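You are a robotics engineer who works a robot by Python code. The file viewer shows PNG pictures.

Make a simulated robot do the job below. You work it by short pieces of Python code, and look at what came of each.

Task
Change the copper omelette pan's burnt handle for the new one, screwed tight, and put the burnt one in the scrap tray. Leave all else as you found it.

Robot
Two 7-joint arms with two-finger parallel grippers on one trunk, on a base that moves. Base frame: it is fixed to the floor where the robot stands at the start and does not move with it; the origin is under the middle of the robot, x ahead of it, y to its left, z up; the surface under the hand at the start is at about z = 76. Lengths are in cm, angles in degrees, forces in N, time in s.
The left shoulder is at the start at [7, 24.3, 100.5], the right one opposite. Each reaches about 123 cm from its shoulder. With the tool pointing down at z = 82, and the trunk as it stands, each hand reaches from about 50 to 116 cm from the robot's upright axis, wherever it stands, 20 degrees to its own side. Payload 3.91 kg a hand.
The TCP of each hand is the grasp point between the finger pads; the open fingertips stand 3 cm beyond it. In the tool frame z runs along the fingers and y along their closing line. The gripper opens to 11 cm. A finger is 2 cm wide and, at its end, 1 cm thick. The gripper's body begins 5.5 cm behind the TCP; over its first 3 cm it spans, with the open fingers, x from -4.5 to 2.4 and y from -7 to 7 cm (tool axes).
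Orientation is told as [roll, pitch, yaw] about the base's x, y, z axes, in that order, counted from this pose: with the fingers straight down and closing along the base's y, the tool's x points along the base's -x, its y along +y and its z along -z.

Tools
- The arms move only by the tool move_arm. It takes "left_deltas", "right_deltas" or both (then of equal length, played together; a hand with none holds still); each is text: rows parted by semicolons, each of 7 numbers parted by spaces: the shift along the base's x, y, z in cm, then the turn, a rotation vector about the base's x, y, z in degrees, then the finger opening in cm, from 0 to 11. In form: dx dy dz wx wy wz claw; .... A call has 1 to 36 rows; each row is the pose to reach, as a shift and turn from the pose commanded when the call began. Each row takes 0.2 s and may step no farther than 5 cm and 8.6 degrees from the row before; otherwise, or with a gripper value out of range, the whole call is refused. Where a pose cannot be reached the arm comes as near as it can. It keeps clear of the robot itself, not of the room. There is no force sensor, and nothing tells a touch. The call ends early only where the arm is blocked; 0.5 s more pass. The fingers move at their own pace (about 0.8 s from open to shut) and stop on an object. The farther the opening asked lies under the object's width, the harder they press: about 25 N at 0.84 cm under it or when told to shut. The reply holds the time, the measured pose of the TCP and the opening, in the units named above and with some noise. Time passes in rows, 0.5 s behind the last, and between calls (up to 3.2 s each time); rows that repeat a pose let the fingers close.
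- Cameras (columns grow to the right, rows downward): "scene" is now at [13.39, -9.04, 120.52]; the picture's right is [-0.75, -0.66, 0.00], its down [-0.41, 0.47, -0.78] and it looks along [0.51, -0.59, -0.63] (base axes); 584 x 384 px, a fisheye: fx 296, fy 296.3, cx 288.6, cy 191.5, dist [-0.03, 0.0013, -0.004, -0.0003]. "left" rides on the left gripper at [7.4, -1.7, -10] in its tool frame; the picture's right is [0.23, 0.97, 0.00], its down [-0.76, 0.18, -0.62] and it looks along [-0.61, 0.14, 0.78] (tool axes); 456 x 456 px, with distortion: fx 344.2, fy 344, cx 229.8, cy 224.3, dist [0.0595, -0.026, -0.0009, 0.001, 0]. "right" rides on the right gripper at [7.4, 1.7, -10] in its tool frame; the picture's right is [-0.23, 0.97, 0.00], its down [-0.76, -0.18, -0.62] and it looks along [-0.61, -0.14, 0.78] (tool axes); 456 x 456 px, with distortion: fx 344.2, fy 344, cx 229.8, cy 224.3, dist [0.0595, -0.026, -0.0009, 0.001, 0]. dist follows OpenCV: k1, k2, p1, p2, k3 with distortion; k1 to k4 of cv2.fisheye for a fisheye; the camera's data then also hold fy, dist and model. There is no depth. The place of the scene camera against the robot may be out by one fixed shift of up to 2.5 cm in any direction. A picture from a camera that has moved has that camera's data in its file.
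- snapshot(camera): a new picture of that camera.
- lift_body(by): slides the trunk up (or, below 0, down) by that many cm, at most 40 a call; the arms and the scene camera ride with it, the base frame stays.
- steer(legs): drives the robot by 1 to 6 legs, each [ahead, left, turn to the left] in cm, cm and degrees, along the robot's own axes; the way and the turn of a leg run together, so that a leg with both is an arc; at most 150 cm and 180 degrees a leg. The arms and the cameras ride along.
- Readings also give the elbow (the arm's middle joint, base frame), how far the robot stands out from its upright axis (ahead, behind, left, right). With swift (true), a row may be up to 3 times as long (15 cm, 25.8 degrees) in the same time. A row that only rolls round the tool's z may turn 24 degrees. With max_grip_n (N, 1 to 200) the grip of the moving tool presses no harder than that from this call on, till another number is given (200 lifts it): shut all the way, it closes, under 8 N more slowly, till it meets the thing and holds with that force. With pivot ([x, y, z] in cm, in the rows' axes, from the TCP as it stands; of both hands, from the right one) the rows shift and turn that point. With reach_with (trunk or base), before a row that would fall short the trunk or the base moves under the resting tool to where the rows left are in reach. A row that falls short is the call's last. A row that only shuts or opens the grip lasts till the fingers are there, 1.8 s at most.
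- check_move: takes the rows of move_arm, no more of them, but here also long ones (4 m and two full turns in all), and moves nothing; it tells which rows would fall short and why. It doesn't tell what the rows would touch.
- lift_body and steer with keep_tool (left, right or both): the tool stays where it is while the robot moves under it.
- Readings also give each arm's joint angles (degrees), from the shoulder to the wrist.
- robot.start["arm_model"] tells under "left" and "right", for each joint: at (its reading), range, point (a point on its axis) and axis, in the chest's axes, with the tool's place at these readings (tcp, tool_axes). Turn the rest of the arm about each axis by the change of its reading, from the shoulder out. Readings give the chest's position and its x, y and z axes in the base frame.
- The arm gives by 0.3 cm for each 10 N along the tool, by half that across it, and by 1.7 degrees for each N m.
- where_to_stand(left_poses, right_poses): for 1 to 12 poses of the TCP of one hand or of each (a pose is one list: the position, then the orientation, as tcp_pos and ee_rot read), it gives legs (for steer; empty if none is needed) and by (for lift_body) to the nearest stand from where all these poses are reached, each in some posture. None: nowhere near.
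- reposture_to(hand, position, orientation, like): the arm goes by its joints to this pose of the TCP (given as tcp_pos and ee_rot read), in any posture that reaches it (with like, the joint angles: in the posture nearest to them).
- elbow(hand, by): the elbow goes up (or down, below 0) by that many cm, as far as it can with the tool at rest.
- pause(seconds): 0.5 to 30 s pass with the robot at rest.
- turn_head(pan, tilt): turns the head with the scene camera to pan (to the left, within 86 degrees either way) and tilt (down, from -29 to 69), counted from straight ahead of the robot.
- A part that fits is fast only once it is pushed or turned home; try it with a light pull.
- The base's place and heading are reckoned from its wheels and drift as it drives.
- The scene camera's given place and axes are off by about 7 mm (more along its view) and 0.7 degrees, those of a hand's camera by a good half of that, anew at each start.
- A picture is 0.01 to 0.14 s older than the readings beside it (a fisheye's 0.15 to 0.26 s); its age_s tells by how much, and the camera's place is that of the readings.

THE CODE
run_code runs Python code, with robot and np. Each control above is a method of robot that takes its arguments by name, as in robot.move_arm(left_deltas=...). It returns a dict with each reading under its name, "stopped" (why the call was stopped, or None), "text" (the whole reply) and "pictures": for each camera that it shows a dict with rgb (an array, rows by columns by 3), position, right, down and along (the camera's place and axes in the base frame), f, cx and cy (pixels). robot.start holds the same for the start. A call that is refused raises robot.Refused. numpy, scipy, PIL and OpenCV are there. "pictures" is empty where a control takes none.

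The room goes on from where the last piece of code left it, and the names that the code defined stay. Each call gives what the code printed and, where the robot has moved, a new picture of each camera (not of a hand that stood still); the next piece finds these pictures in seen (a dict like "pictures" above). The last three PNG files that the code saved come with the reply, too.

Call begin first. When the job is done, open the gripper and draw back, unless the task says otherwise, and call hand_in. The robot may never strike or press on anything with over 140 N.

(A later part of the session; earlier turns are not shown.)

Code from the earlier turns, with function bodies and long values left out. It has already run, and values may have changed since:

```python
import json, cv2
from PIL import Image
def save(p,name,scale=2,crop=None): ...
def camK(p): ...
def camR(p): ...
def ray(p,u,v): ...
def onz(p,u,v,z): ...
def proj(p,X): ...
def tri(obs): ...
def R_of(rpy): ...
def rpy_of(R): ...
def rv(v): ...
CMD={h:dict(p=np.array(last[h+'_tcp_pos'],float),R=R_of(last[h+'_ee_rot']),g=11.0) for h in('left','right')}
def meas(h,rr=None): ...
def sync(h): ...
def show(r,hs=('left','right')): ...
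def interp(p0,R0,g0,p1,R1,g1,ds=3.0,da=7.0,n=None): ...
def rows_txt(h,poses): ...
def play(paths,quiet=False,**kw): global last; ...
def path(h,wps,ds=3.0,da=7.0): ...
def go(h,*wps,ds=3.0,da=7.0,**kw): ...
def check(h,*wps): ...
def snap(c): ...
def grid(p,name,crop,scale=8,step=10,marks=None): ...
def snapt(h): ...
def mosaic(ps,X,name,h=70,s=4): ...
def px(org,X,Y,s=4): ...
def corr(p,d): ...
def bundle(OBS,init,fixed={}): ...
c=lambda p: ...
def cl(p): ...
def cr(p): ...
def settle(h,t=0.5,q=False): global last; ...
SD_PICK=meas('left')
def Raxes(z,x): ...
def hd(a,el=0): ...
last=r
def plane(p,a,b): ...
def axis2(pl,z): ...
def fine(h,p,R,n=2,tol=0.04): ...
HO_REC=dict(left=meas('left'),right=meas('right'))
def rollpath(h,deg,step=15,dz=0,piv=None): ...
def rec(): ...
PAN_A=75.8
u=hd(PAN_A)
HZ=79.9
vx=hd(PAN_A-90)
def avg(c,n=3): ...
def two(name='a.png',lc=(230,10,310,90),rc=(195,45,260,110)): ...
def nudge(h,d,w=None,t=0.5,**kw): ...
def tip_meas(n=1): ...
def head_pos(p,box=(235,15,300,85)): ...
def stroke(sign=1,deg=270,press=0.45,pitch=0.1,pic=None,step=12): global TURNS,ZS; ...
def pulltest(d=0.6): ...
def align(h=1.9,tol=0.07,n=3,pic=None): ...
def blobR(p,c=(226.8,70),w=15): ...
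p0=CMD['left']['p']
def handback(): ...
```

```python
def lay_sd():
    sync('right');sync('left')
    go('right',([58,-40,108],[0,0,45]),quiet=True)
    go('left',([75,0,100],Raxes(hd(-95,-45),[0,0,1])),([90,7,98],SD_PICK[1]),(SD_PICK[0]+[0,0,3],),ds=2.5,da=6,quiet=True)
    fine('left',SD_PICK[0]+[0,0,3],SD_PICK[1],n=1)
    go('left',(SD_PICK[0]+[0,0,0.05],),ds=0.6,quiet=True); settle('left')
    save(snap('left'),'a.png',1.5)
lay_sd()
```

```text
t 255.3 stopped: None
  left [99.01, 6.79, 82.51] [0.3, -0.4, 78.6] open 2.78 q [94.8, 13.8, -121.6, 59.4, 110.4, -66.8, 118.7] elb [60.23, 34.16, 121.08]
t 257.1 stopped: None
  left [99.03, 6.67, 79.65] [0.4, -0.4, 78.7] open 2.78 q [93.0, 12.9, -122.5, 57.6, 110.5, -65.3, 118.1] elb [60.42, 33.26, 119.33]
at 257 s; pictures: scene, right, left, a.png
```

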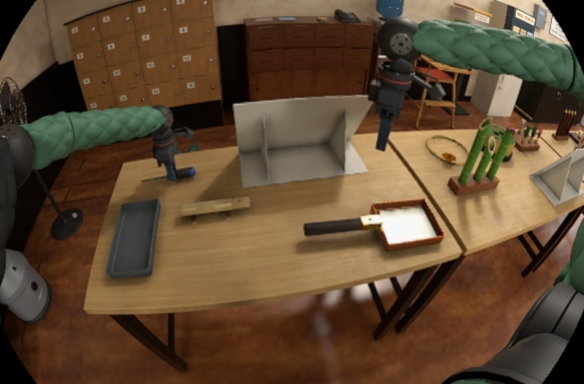

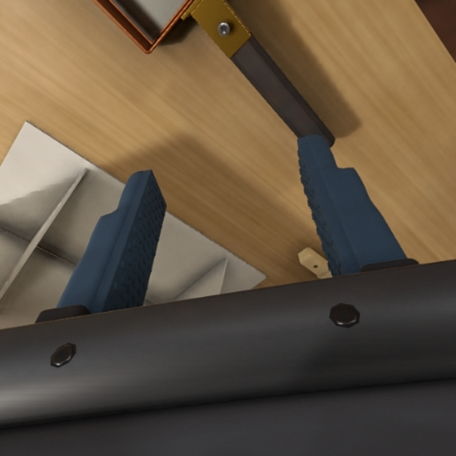

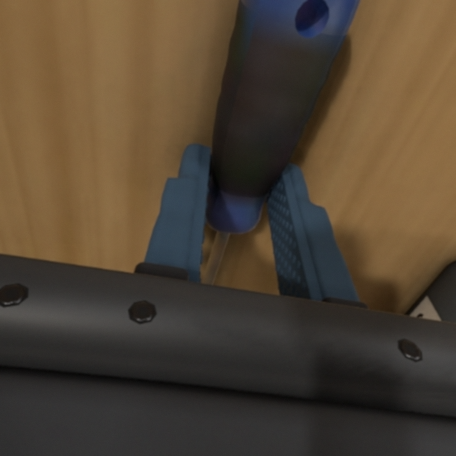

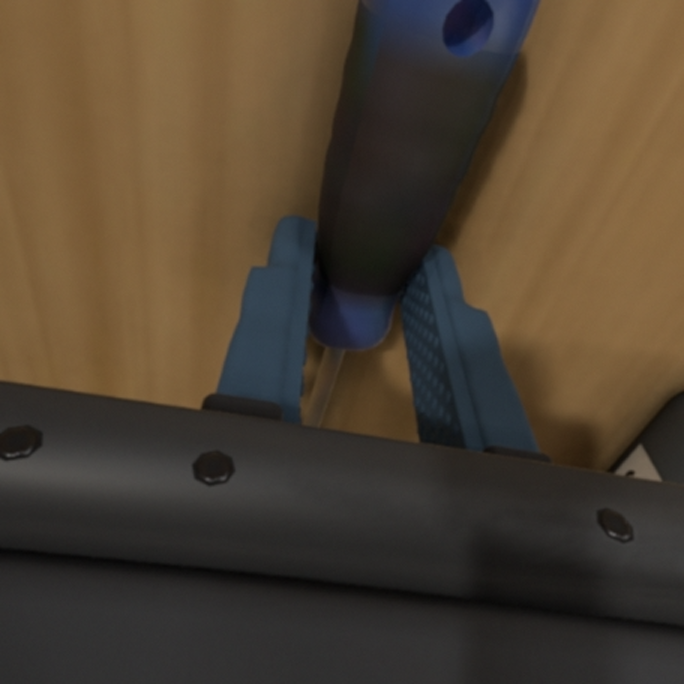

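```python
go('left',(CMD['left']['p']+[0,0,-0.1],),quiet=True)
go('left',(None,None,6),quiet=True); settle('left',0.5,True)
go('left',(CMD['left']['p']+[0,0,9],),ds=1.5,quiet=True); settle('left',0.5,True)
save(snap('left'),'a.png',1.5)
sc=np.array([56.72,-41.0,81.41])
R_RS=Raxes(hd(PAN_A,-60),-u); RS_P=np.array([sc[0],sc[1],81.5])-u*1.0
R_L60=Raxes(hd(PAN_A+180,-60),[0,0,1]); L60_P=np.array([sc[0],sc[1],HZ+1.0])+u*10.5
go('left',([85,0,97],),(L60_P+[0,0,7]+u*2,R_L60),quiet=True)
go('right',(RS_P-R_RS[:,2]*12,R_RS,6),(RS_P-R_RS[:,2]*5.5,),quiet=True)
settle(['left','right'])
Rh=avg('right'); Lh=avg('left')
m=[np.array([sc[0],sc[1],81.05])+u*s for s in (-3,0,2.3,6,10,16.8)]
grid(Rh,'b.png',(100,40,380,300),3,20,marks=proj(cr(Rh),m))
grid(Lh,'c.png',(100,0,380,300),3,20,marks=proj(cl(Lh),m))
```

```text
t 268.6 stopped: None
  left [59.93, -28.83, 88.09] [-0.2, 29.9, 76.1] open 5.99 q [100.0, 5.8, -114.7, 102.8, 102.9, -35.4, 164.5] elb [60.62, 26.25, 126.17]
  right [55.79, -44.49, 85.9] [0.0, -30.0, 75.9] open 6.0 q [-39.5, 92.9, 19.5, 123.3, 104.4, -50.5, -51.6] elb [12.25, -78.18, 119.04]
at 269 s; pictures: scene, right, left, a.png, b.png, c.png
```

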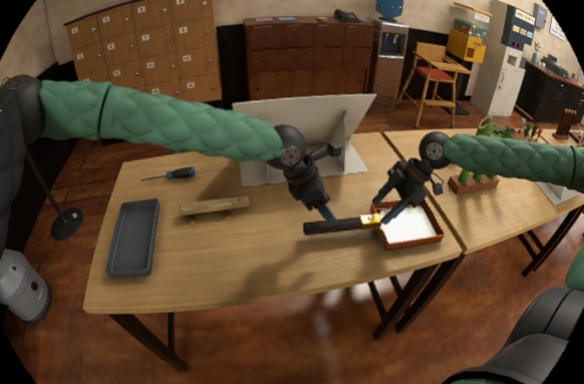

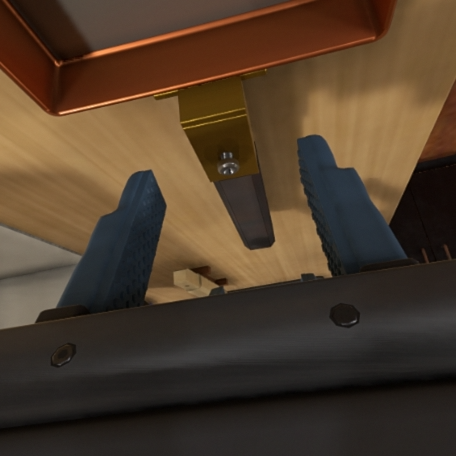

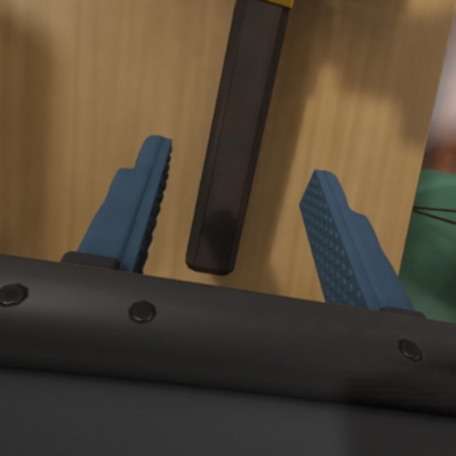

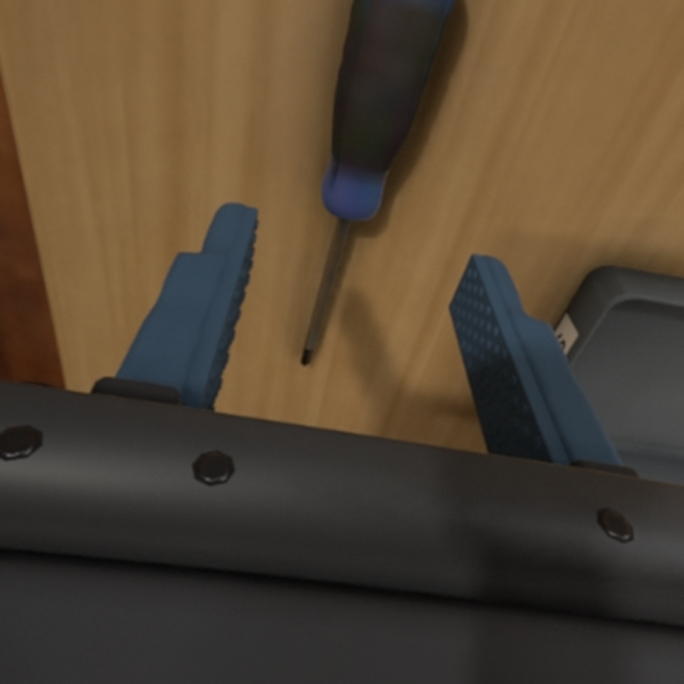

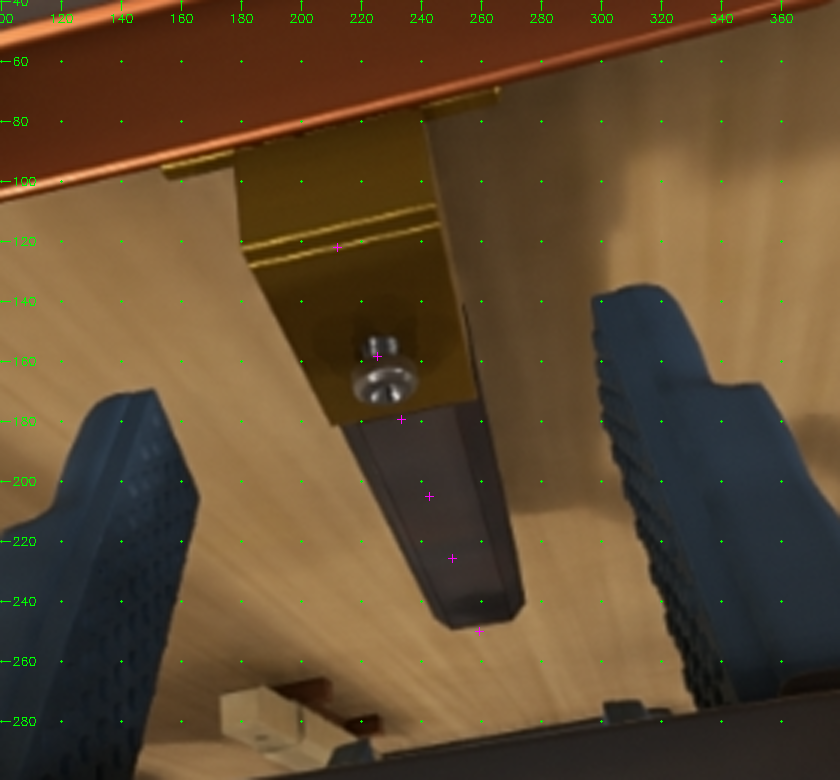

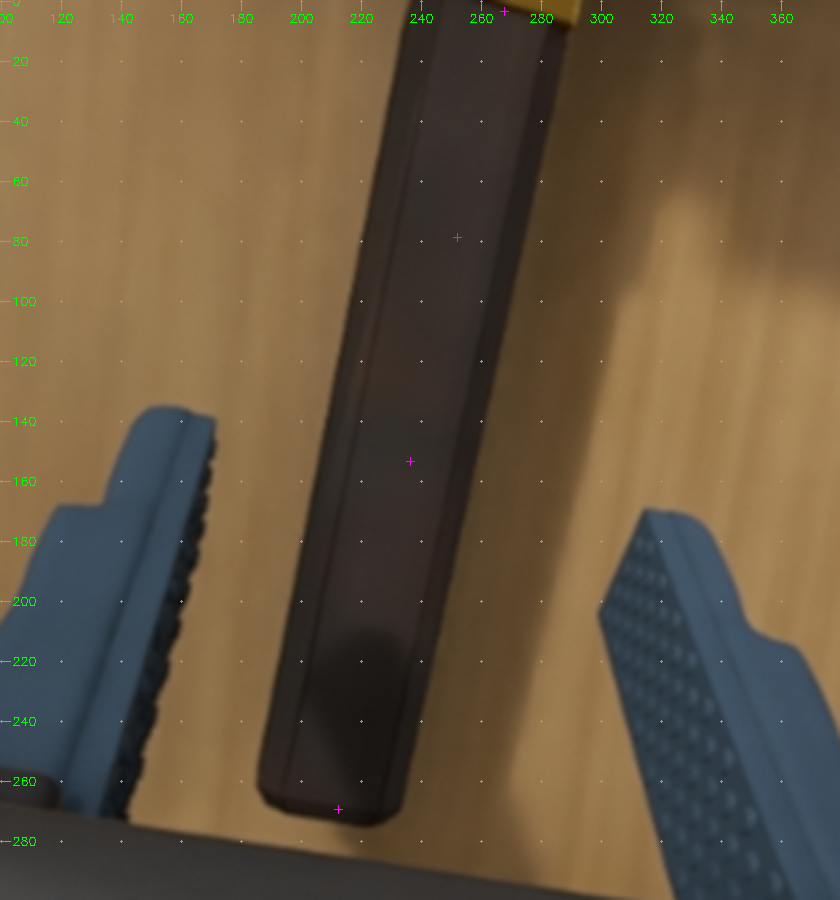

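```python
r=robot.elbow(hand='left',by=-12); last=r; show(r,['left'])
sync('right'); go('right',(RS_P,R_RS),ds=1.0,quiet=True); fine('right',RS_P,R_RS,n=1)
go('right',(None,None,0),quiet=True); settle('right')
sync('left'); L60_P=L60_P+vx*0.08
go('left',(L60_P+[0,0,4],R_L60),(L60_P,),ds=1.0,quiet=True); fine('left',L60_P,R_L60,n=1)
go('left',(None,None,0),quiet=True); settle(['left','right'])
save(snap('scene'),'a.png',4,(260,120,480,270))
```

```text
t 270.0 stopped: None
  left [59.92, -28.86, 88.12] [-0.2, 29.9, 76.1] open 5.99 q [87.3, 9.8, -101.6, 102.7, 90.7, -49.3, 167.0] elb [60.52, 29.82, 115.05]
t 274.0 stopped: None
  right [56.4, -41.95, 81.49] [0.0, -30.0, 75.9] open 6.0 q [-50.1, 101.9, 20.6, 122.2, 106.1, -37.8, -51.7] elb [18.75, -76.78, 123.69]
t 275.2 stopped: None
  right [56.4, -42.11, 81.42] [0.1, -30.1, 76.0] open 2.87 q [-50.0, 101.8, 20.6, 122.2, 106.2, -37.9, -51.9] elb [18.82, -76.82, 123.79]
t 278.9 stopped: None
  left [59.35, -30.98, 81.0] [0.2, 29.9, 75.8] open 5.99 q [82.7, 6.8, -104.4, 98.6, 87.2, -46.8, 166.0] elb [60.72, 27.38, 111.04]
t 280.4 stopped: None
  left [59.31, -30.97, 80.99] [0.1, 29.5, 75.7] open 2.9 q [83.2, 6.7, -104.9, 98.6, 87.4, -46.6, 166.2] elb [60.72, 27.03, 111.29]
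  right [56.32, -42.11, 81.54] [0.0, -30.1, 75.8] open 2.86 q [-50.0, 101.8, 20.5, 122.2, 106.1, -37.8, -51.6] elb [18.88, -76.85, 123.42]
at 280 s; pictures: scene, right, left, a.png
```

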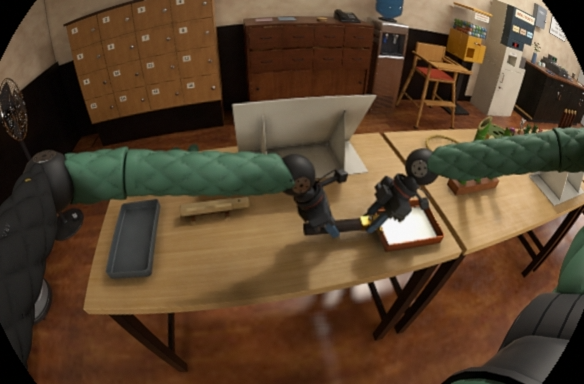

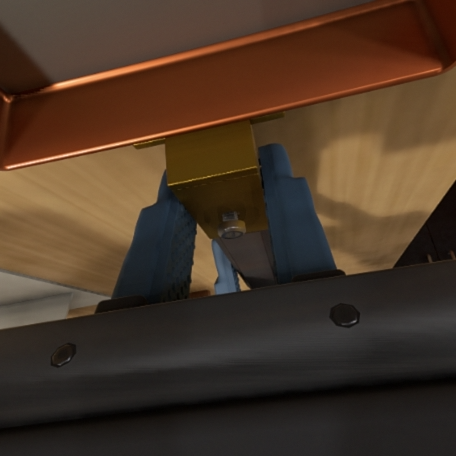

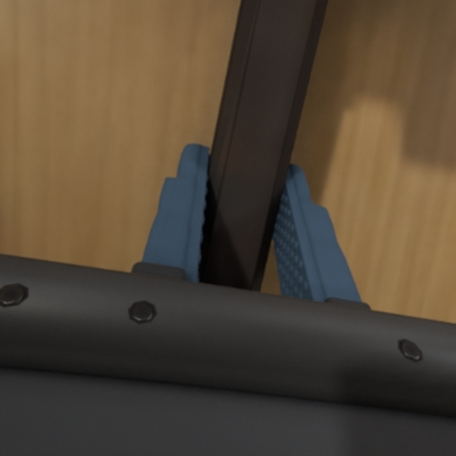

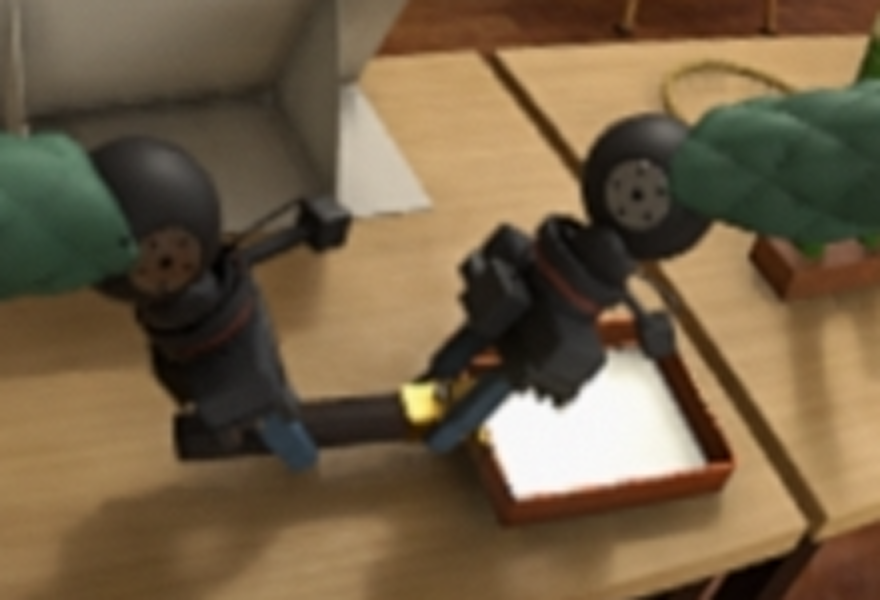

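```python
PULL0=(meas('left'),meas('right')); c0=CMD['left']['p'].copy()
ims=[avg('right')['rgb'][170:300,180:310]]
for i in range(3):
    go('left',(CMD['left']['p']+u*0.4,),ds=0.15,quiet=True); settle('left',0.5,True)
    l,r_=meas('left')[0]-PULL0[0][0],meas('right')[0]-PULL0[1][0]
    print('cmd %.2f'%((CMD['left']['p']-c0)@u),'left %.2f'%(l@u),'right %.2f'%(r_@u),l,r_,last['left_ee_rot'],last['right_ee_rot'])
    ims.append(avg('right')['rgb'][170:300,180:310])
Image.fromarray(cv2.resize(np.vstack([np.hstack(ims[:2]),np.hstack(ims[2:])]),None,fx=4,fy=4,interpolation=cv2.INTER_CUBIC)).save('b.png')
save(avg('scene'),'a.png',6,(290,170,450,260))
```

```text
cmd 0.40 left 0.31 right 0.07 [0.15 0.28 0.01] [ 0.02  0.07 -0.01] [0.3, 29.6, 75.6] [0.0, -30.1, 75.8]
cmd 0.80 left 0.63 right 0.38 [ 0.21  0.6  -0.1 ] [ 0.19  0.34 -0.03] [0.3, 29.7, 75.6] [0.0, -30.2, 75.9]
cmd 1.20 left 0.67 right 0.44 [0.14 0.66 0.08] [ 0.13  0.42 -0.06] [0.2, 29.8, 75.5] [0.0, -30.5, 75.8]
at 284 s; pictures: scene, right, left, b.png, a.png
```

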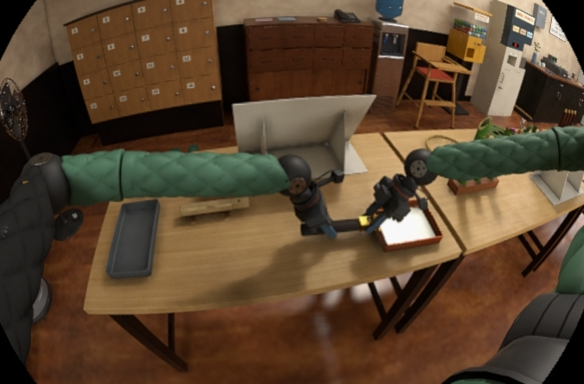

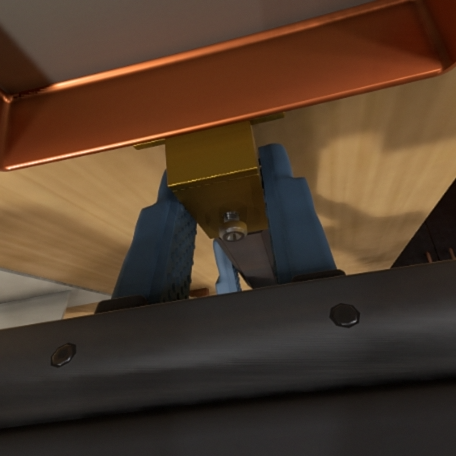

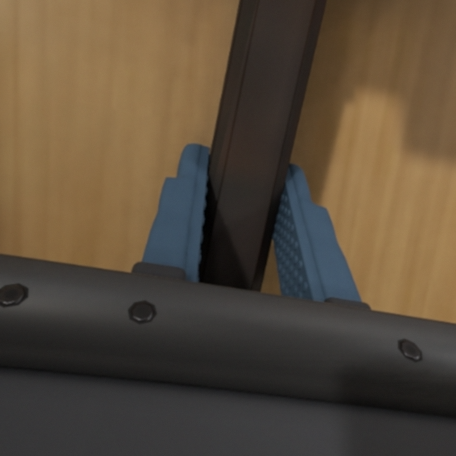

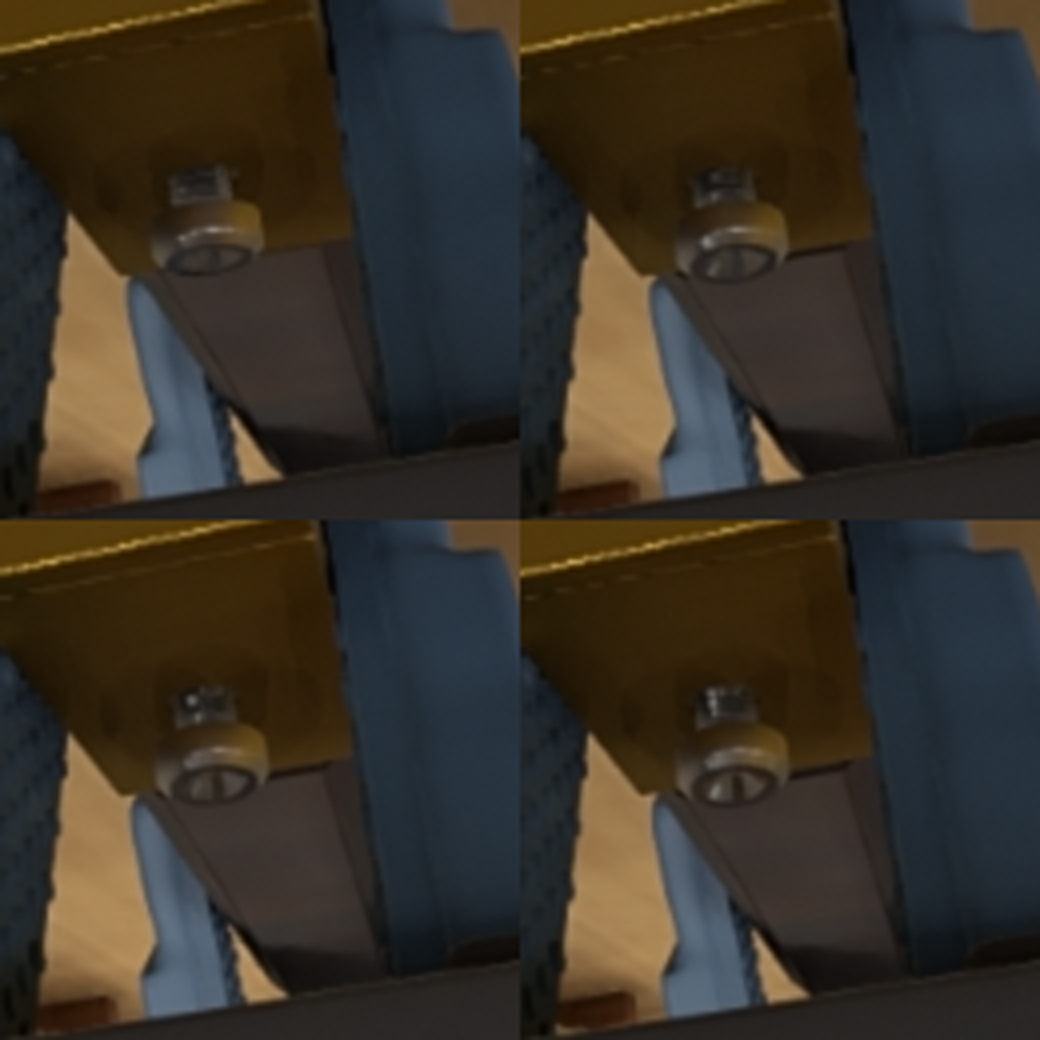

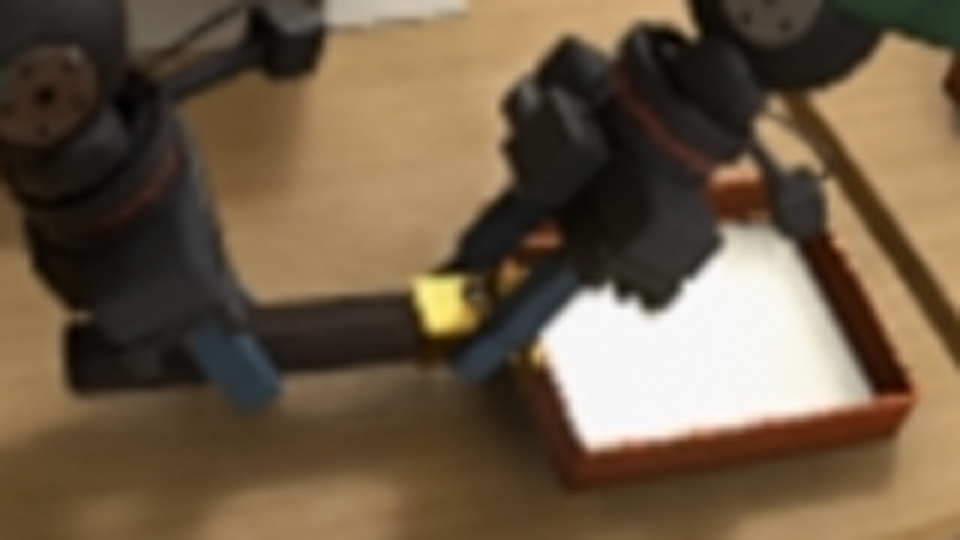

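```python
go('left',(c0-u*0.25,),ds=0.15,quiet=True); settle(['left','right'])
save(avg('right'),'a.png',5,(180,170,310,300))
go('left',(c0,),ds=0.15,quiet=True)
go('left',(None,None,8),quiet=True)
go('right',(None,None,6),quiet=True)
go('left',(CMD['left']['p']+[0,0,6]+u*2,),ds=1.5,quiet=True)
go('right',(CMD['right']['p']-R_RS[:,2]*7,),ds=1.5,quiet=True)
R_OBS=Raxes(hd(PAN_A+180,-15),[0,0,1]); OBS_P=np.array([sc[0],sc[1],86.5])+u*9
go('left',(OBS_P+u*2+[0,0,2],R_OBS),(OBS_P,),quiet=True)
R_SG=R_of([0,0,PAN_A])
go('right',([sc[0],sc[1],88.0],R_SG,3),quiet=True); sync('right'); fine('right',[sc[0],sc[1],88.0],R_SG,n=1)
Ri=avg('right');Li=avg('left')
grid(Ri,'b.png',(170,90,290,210),7,10,marks=proj(cr(Ri),[[sc[0],sc[1],81.75]]))
grid(Li,'c.png',(170,40,330,200),6,10,marks=proj(cl(Li),[[sc[0],sc[1],81.75]]))
```

```text
t 287.2 stopped: None
  left [59.23, -30.95, 81.05] [0.4, 29.9, 75.8] open 2.91 q [82.8, 6.8, -104.5, 98.6, 87.1, -46.7, 166.2] elb [60.41, 27.09, 110.72]
  right [56.28, -42.16, 81.53] [-0.1, -30.0, 75.7] open 2.85 q [-49.9, 101.8, 20.4, 122.2, 105.9, -37.8, -51.4] elb [18.56, -76.84, 123.64]
t 297.5 stopped: None
  right [56.63, -41.01, 88.21] [0.2, 0.0, 75.9] open 2.94 q [-44.5, 116.1, 21.6, 127.9, 88.9, -58.6, -22.8] elb [27.15, -72.22, 133.91]
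at 297 s; pictures: scene, right, left, a.png, b.png, c.png
```

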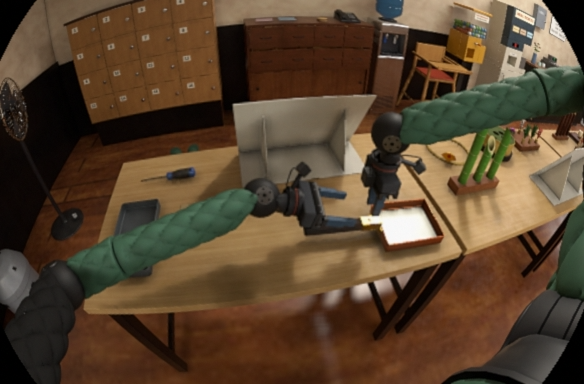

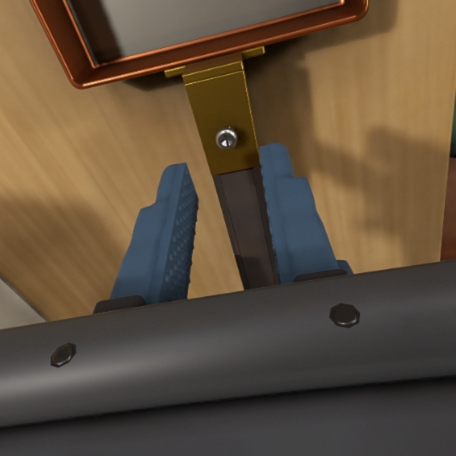

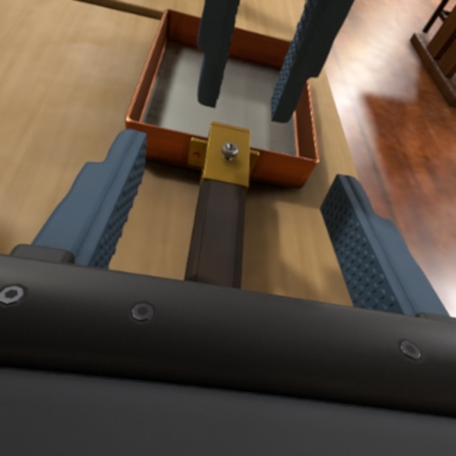

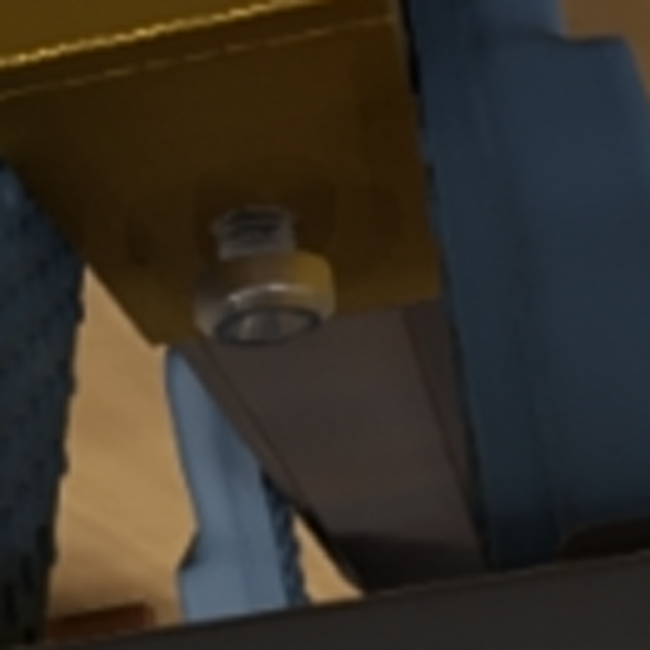

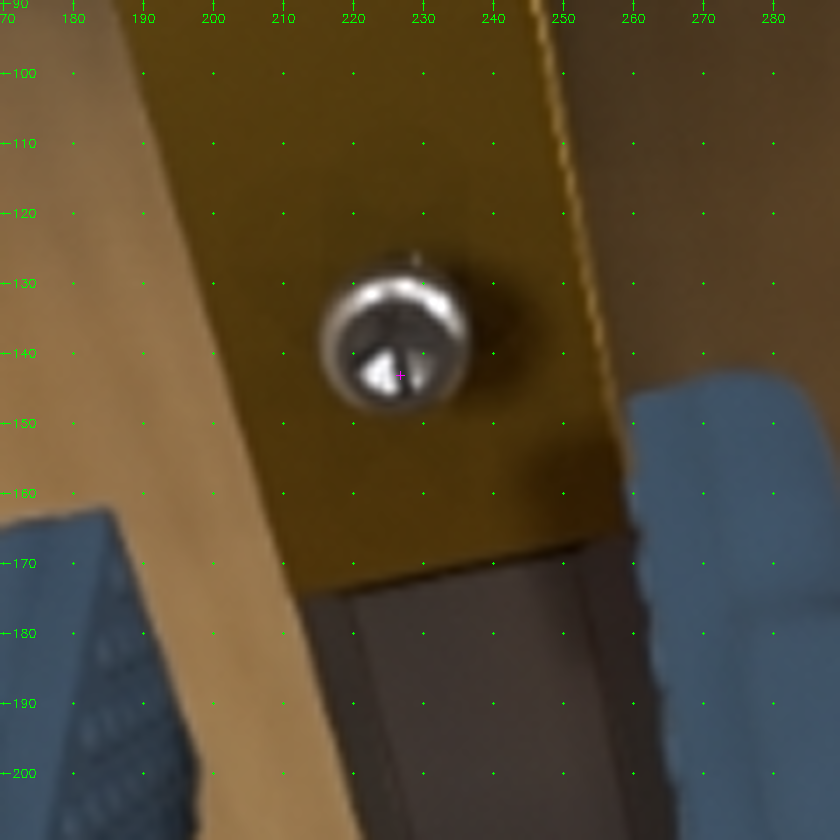

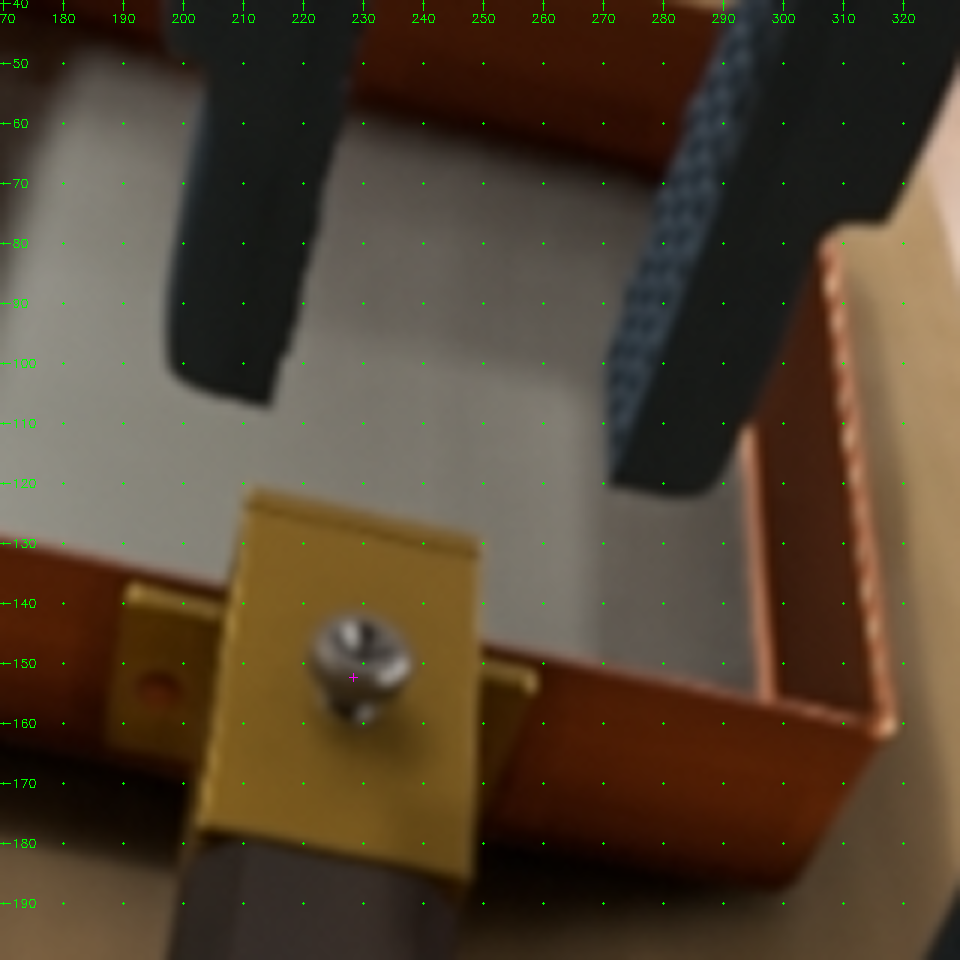

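```python
X,e=tri([(cr(Ri),226.2,140.5),(cl(Li),230,146.5)]);print(X,e, onz(cr(Ri),226.2,140.5,81.8))
print('mouth',tri([(cr(Ri),212,175),(cl(Li),202.5,177.5)]),tri([(cr(Ri),259.5,165.5),(cl(Li),248,186)]))
print('fingertips',tri([(cr(Ri),198,198),(cl(Li),214.7,107.5)]))
SG=np.array([X[0],X[1],85.2])
go('right',(SG,),ds=0.7,quiet=True); fine('right',SG,R_SG,n=1)
Ri=avg('right');Li=avg('left')
grid(Ri,'b.png',(170,110,290,230),7,10)
grid(Li,'c.png',(170,80,310,200),6,10)
```

```text
[ 56.62 -41.25  82.02] [0.0, 0.0] [ 56.66 -41.16  81.8 ]
mouth (array([ 58.5 , -39.4 ,  81.12]), [0.02, 0.02]) (array([ 55.78, -38.73,  81.17]), [0.05, 0.05])
fingertips (array([ 58.33, -40.68,  85.24]), [0.0, 0.0])
t 300.3 stopped: None
  right [56.71, -41.13, 85.05] [0.2, 0.0, 75.9] open 2.94 q [-47.9, 117.0, 21.3, 126.9, 86.5, -55.8, -21.8] elb [28.54, -72.0, 133.03]
at 300 s; pictures: scene, right, b.png, c.png
```

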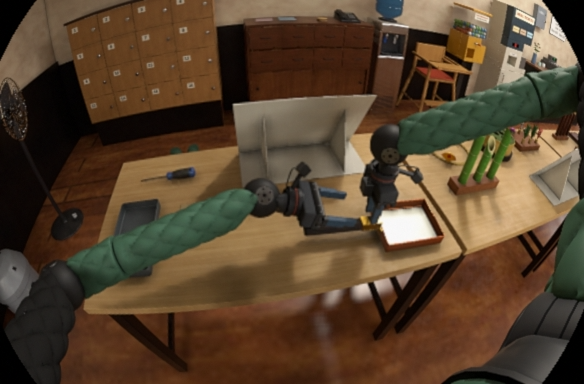

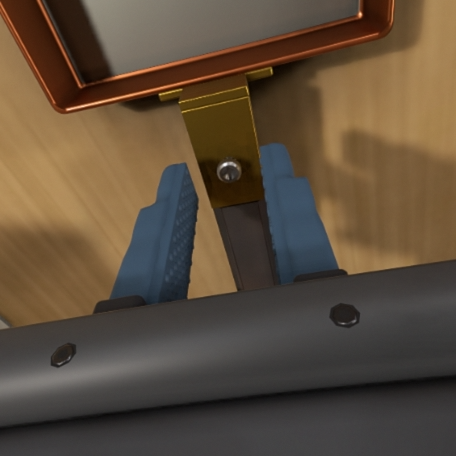

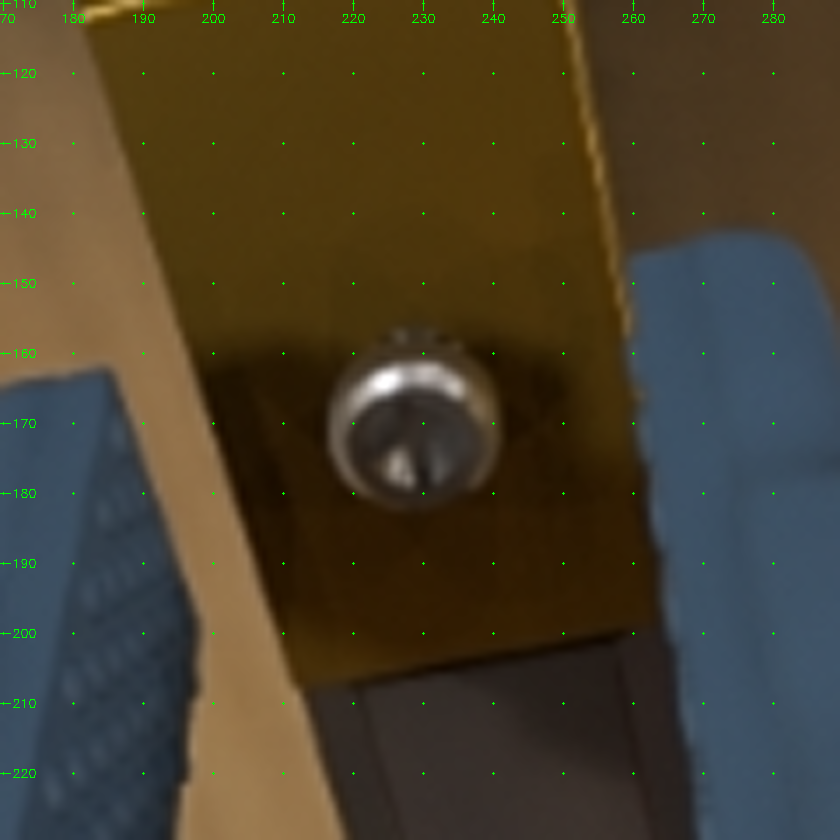

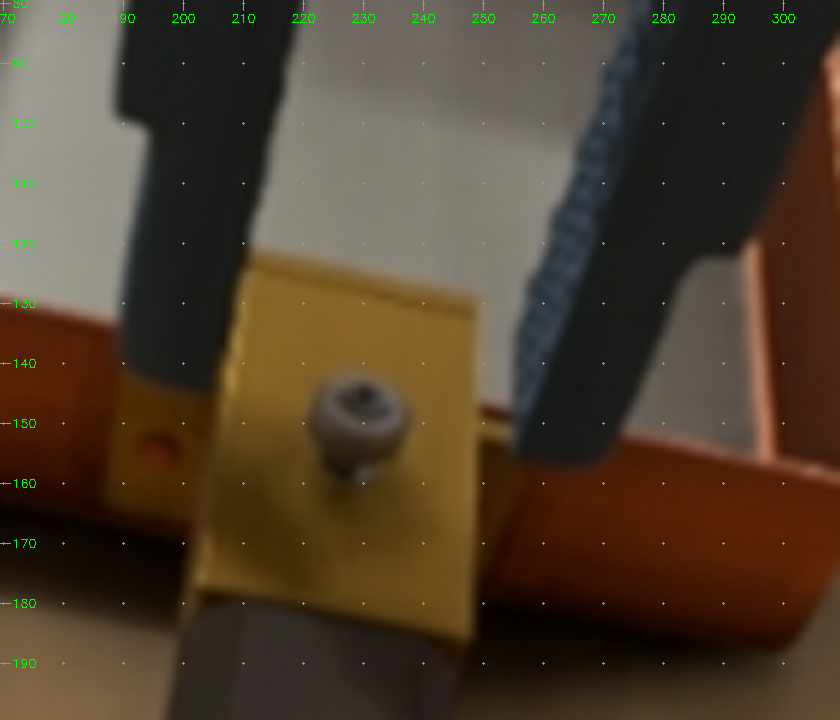

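```python
nudge('right',-vx*0.07+[0,0,-0.75],ds=0.3)
go('right',(None,None,1.7),quiet=True); settle('right')
Ri=avg('right');Li=avg('left')
grid(Ri,'a.png',(170,120,290,230),6,10)
go('right',(None,None,0),quiet=True,max_grip_n=18); settle('right',0.8)
Ri=avg('right');Li=avg('left')
grid(Ri,'b.png',(170,120,290,230),6,10)
grid(Li,'c.png',(170,80,310,200),6,10)
```

```text
t 301.8 stopped: None
  right [56.59, -41.26, 84.41] [0.2, 0.0, 75.9] open 2.94 q [-48.9, 117.3, 21.2, 126.6, 85.9, -55.0, -21.4] elb [29.02, -71.47, 132.91]
t 302.9 stopped: None
  right [56.64, -41.33, 84.45] [0.2, 0.0, 75.9] open 1.73 q [-48.8, 117.3, 21.2, 126.6, 86.0, -55.1, -21.6] elb [28.65, -71.65, 133.12]
t 304.7 stopped: None
  right [56.59, -41.27, 84.41] [0.2, -0.2, 75.9] open 0.99 q [-48.8, 117.2, 21.3, 126.6, 86.3, -55.0, -21.8] elb [28.65, -71.65, 133.12]
at 305 s; pictures: scene, right, a.png, b.png, c.png
```

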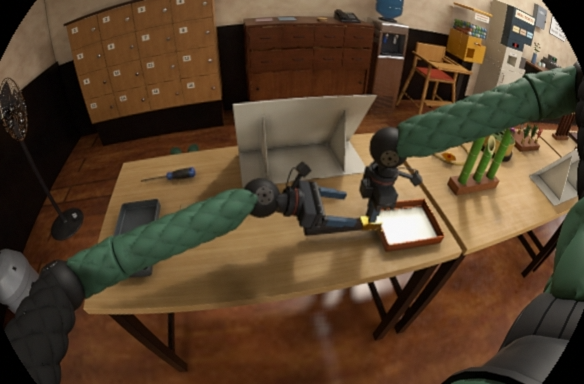

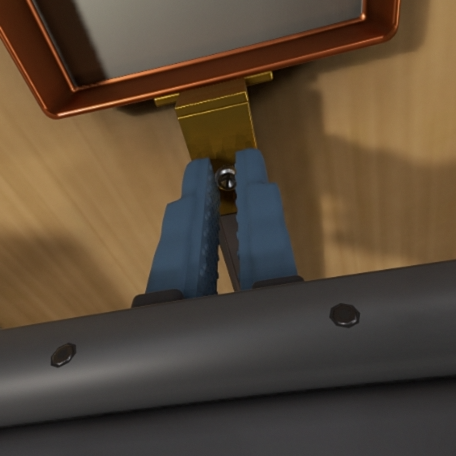

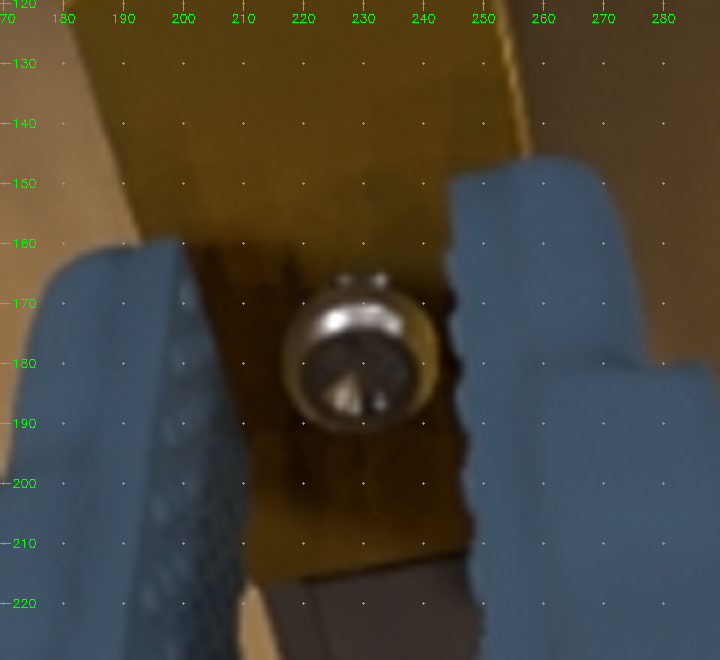

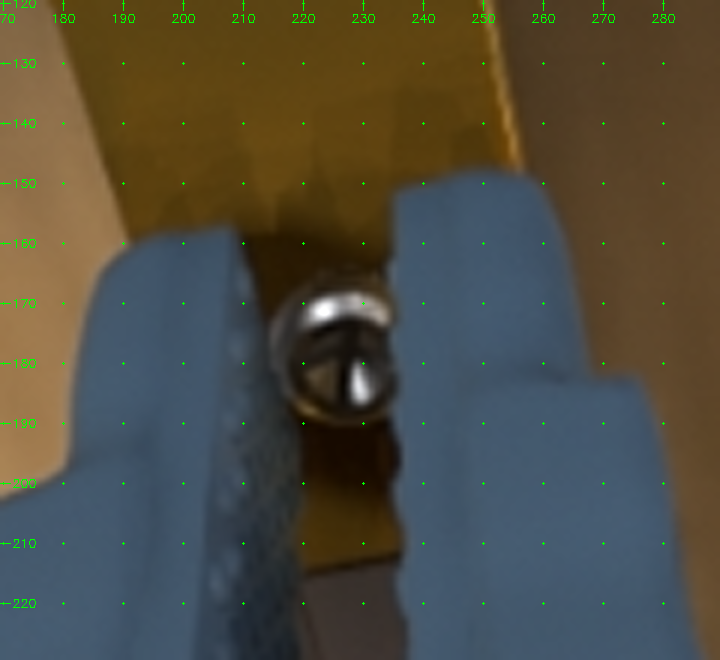

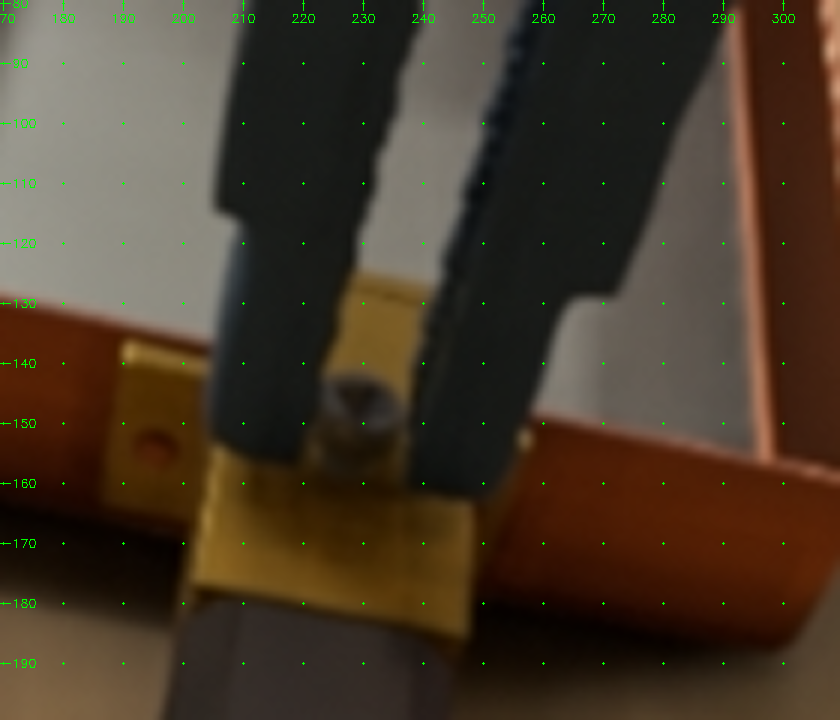

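```python
SCREW_GRIP=meas('right'); SCREW_GRIP_R=Ri; SCREW_GRIP_L=Li
ims=[]
for d in (0.5,0.7):
    nudge('right',[0,0,d],ds=0.15)
    ims.append(cv2.resize(avg('left')['rgb'][80:200,180:300],None,fx=5,fy=5,interpolation=cv2.INTER_CUBIC))
Image.fromarray(np.hstack(ims)).save('a.png')
```

```text
t 306.4 stopped: None
  right [56.57, -41.43, 85.07] [0.1, -0.1, 75.9] open 0.99 q [-48.1, 117.0, 21.2, 126.7, 86.6, -55.5, -22.1] elb [28.39, -71.81, 133.23]
t 308.1 stopped: None
  right [56.69, -41.43, 85.77] [0.2, -0.1, 75.9] open 0.99 q [-47.2, 116.7, 21.1, 126.9, 87.2, -56.2, -22.5] elb [27.82, -72.04, 133.38]
at 308 s; pictures: scene, right, a.png
```

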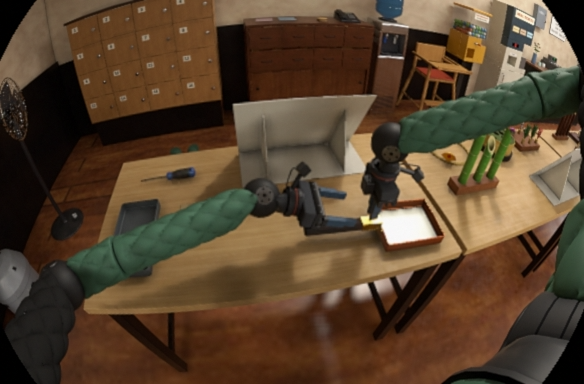

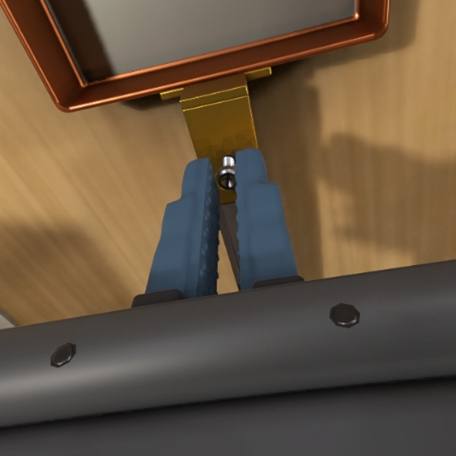

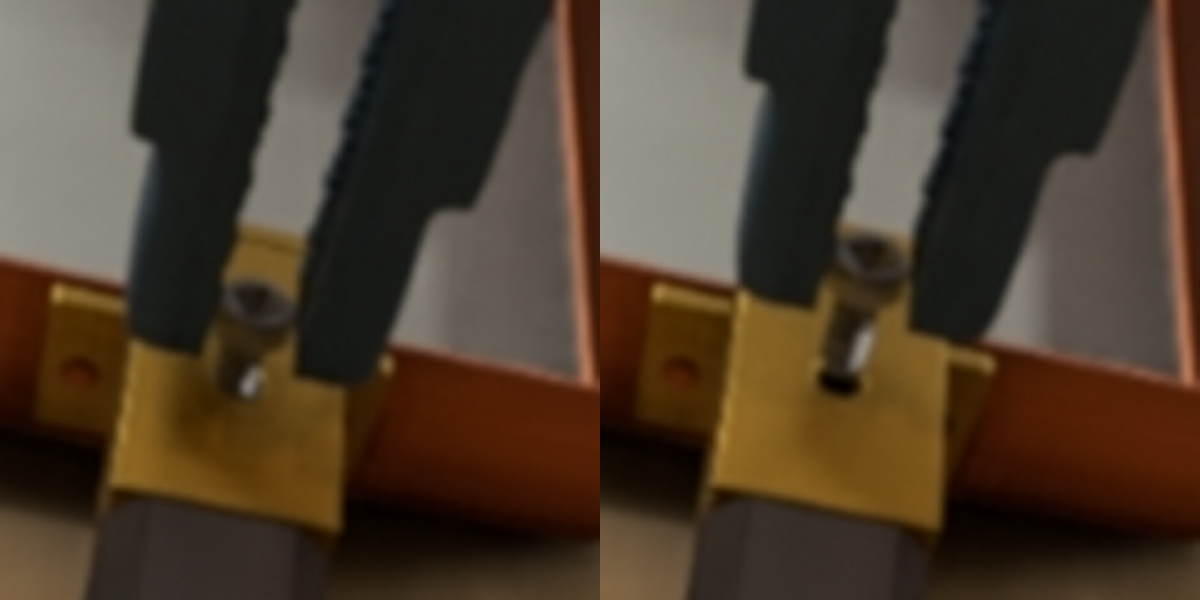

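```python
nudge('right',[0,0,1.5],ds=0.3)
Rj=avg('right');Lj=avg('left'); POSE_j=meas('right')
grid(Rj,'a.png',(190,115,270,200),10,10)
grid(Lj,'b.png',(195,90,275,190),10,10)
```

```text
t 310.1 stopped: None
  right [56.52, -41.37, 87.25] [0.2, -0.1, 75.9] open 0.99 q [-45.2, 116.3, 21.0, 127.4, 88.5, -57.5, -23.1] elb [27.32, -72.26, 133.85]
at 310 s; pictures: scene, right, a.png, b.png
```

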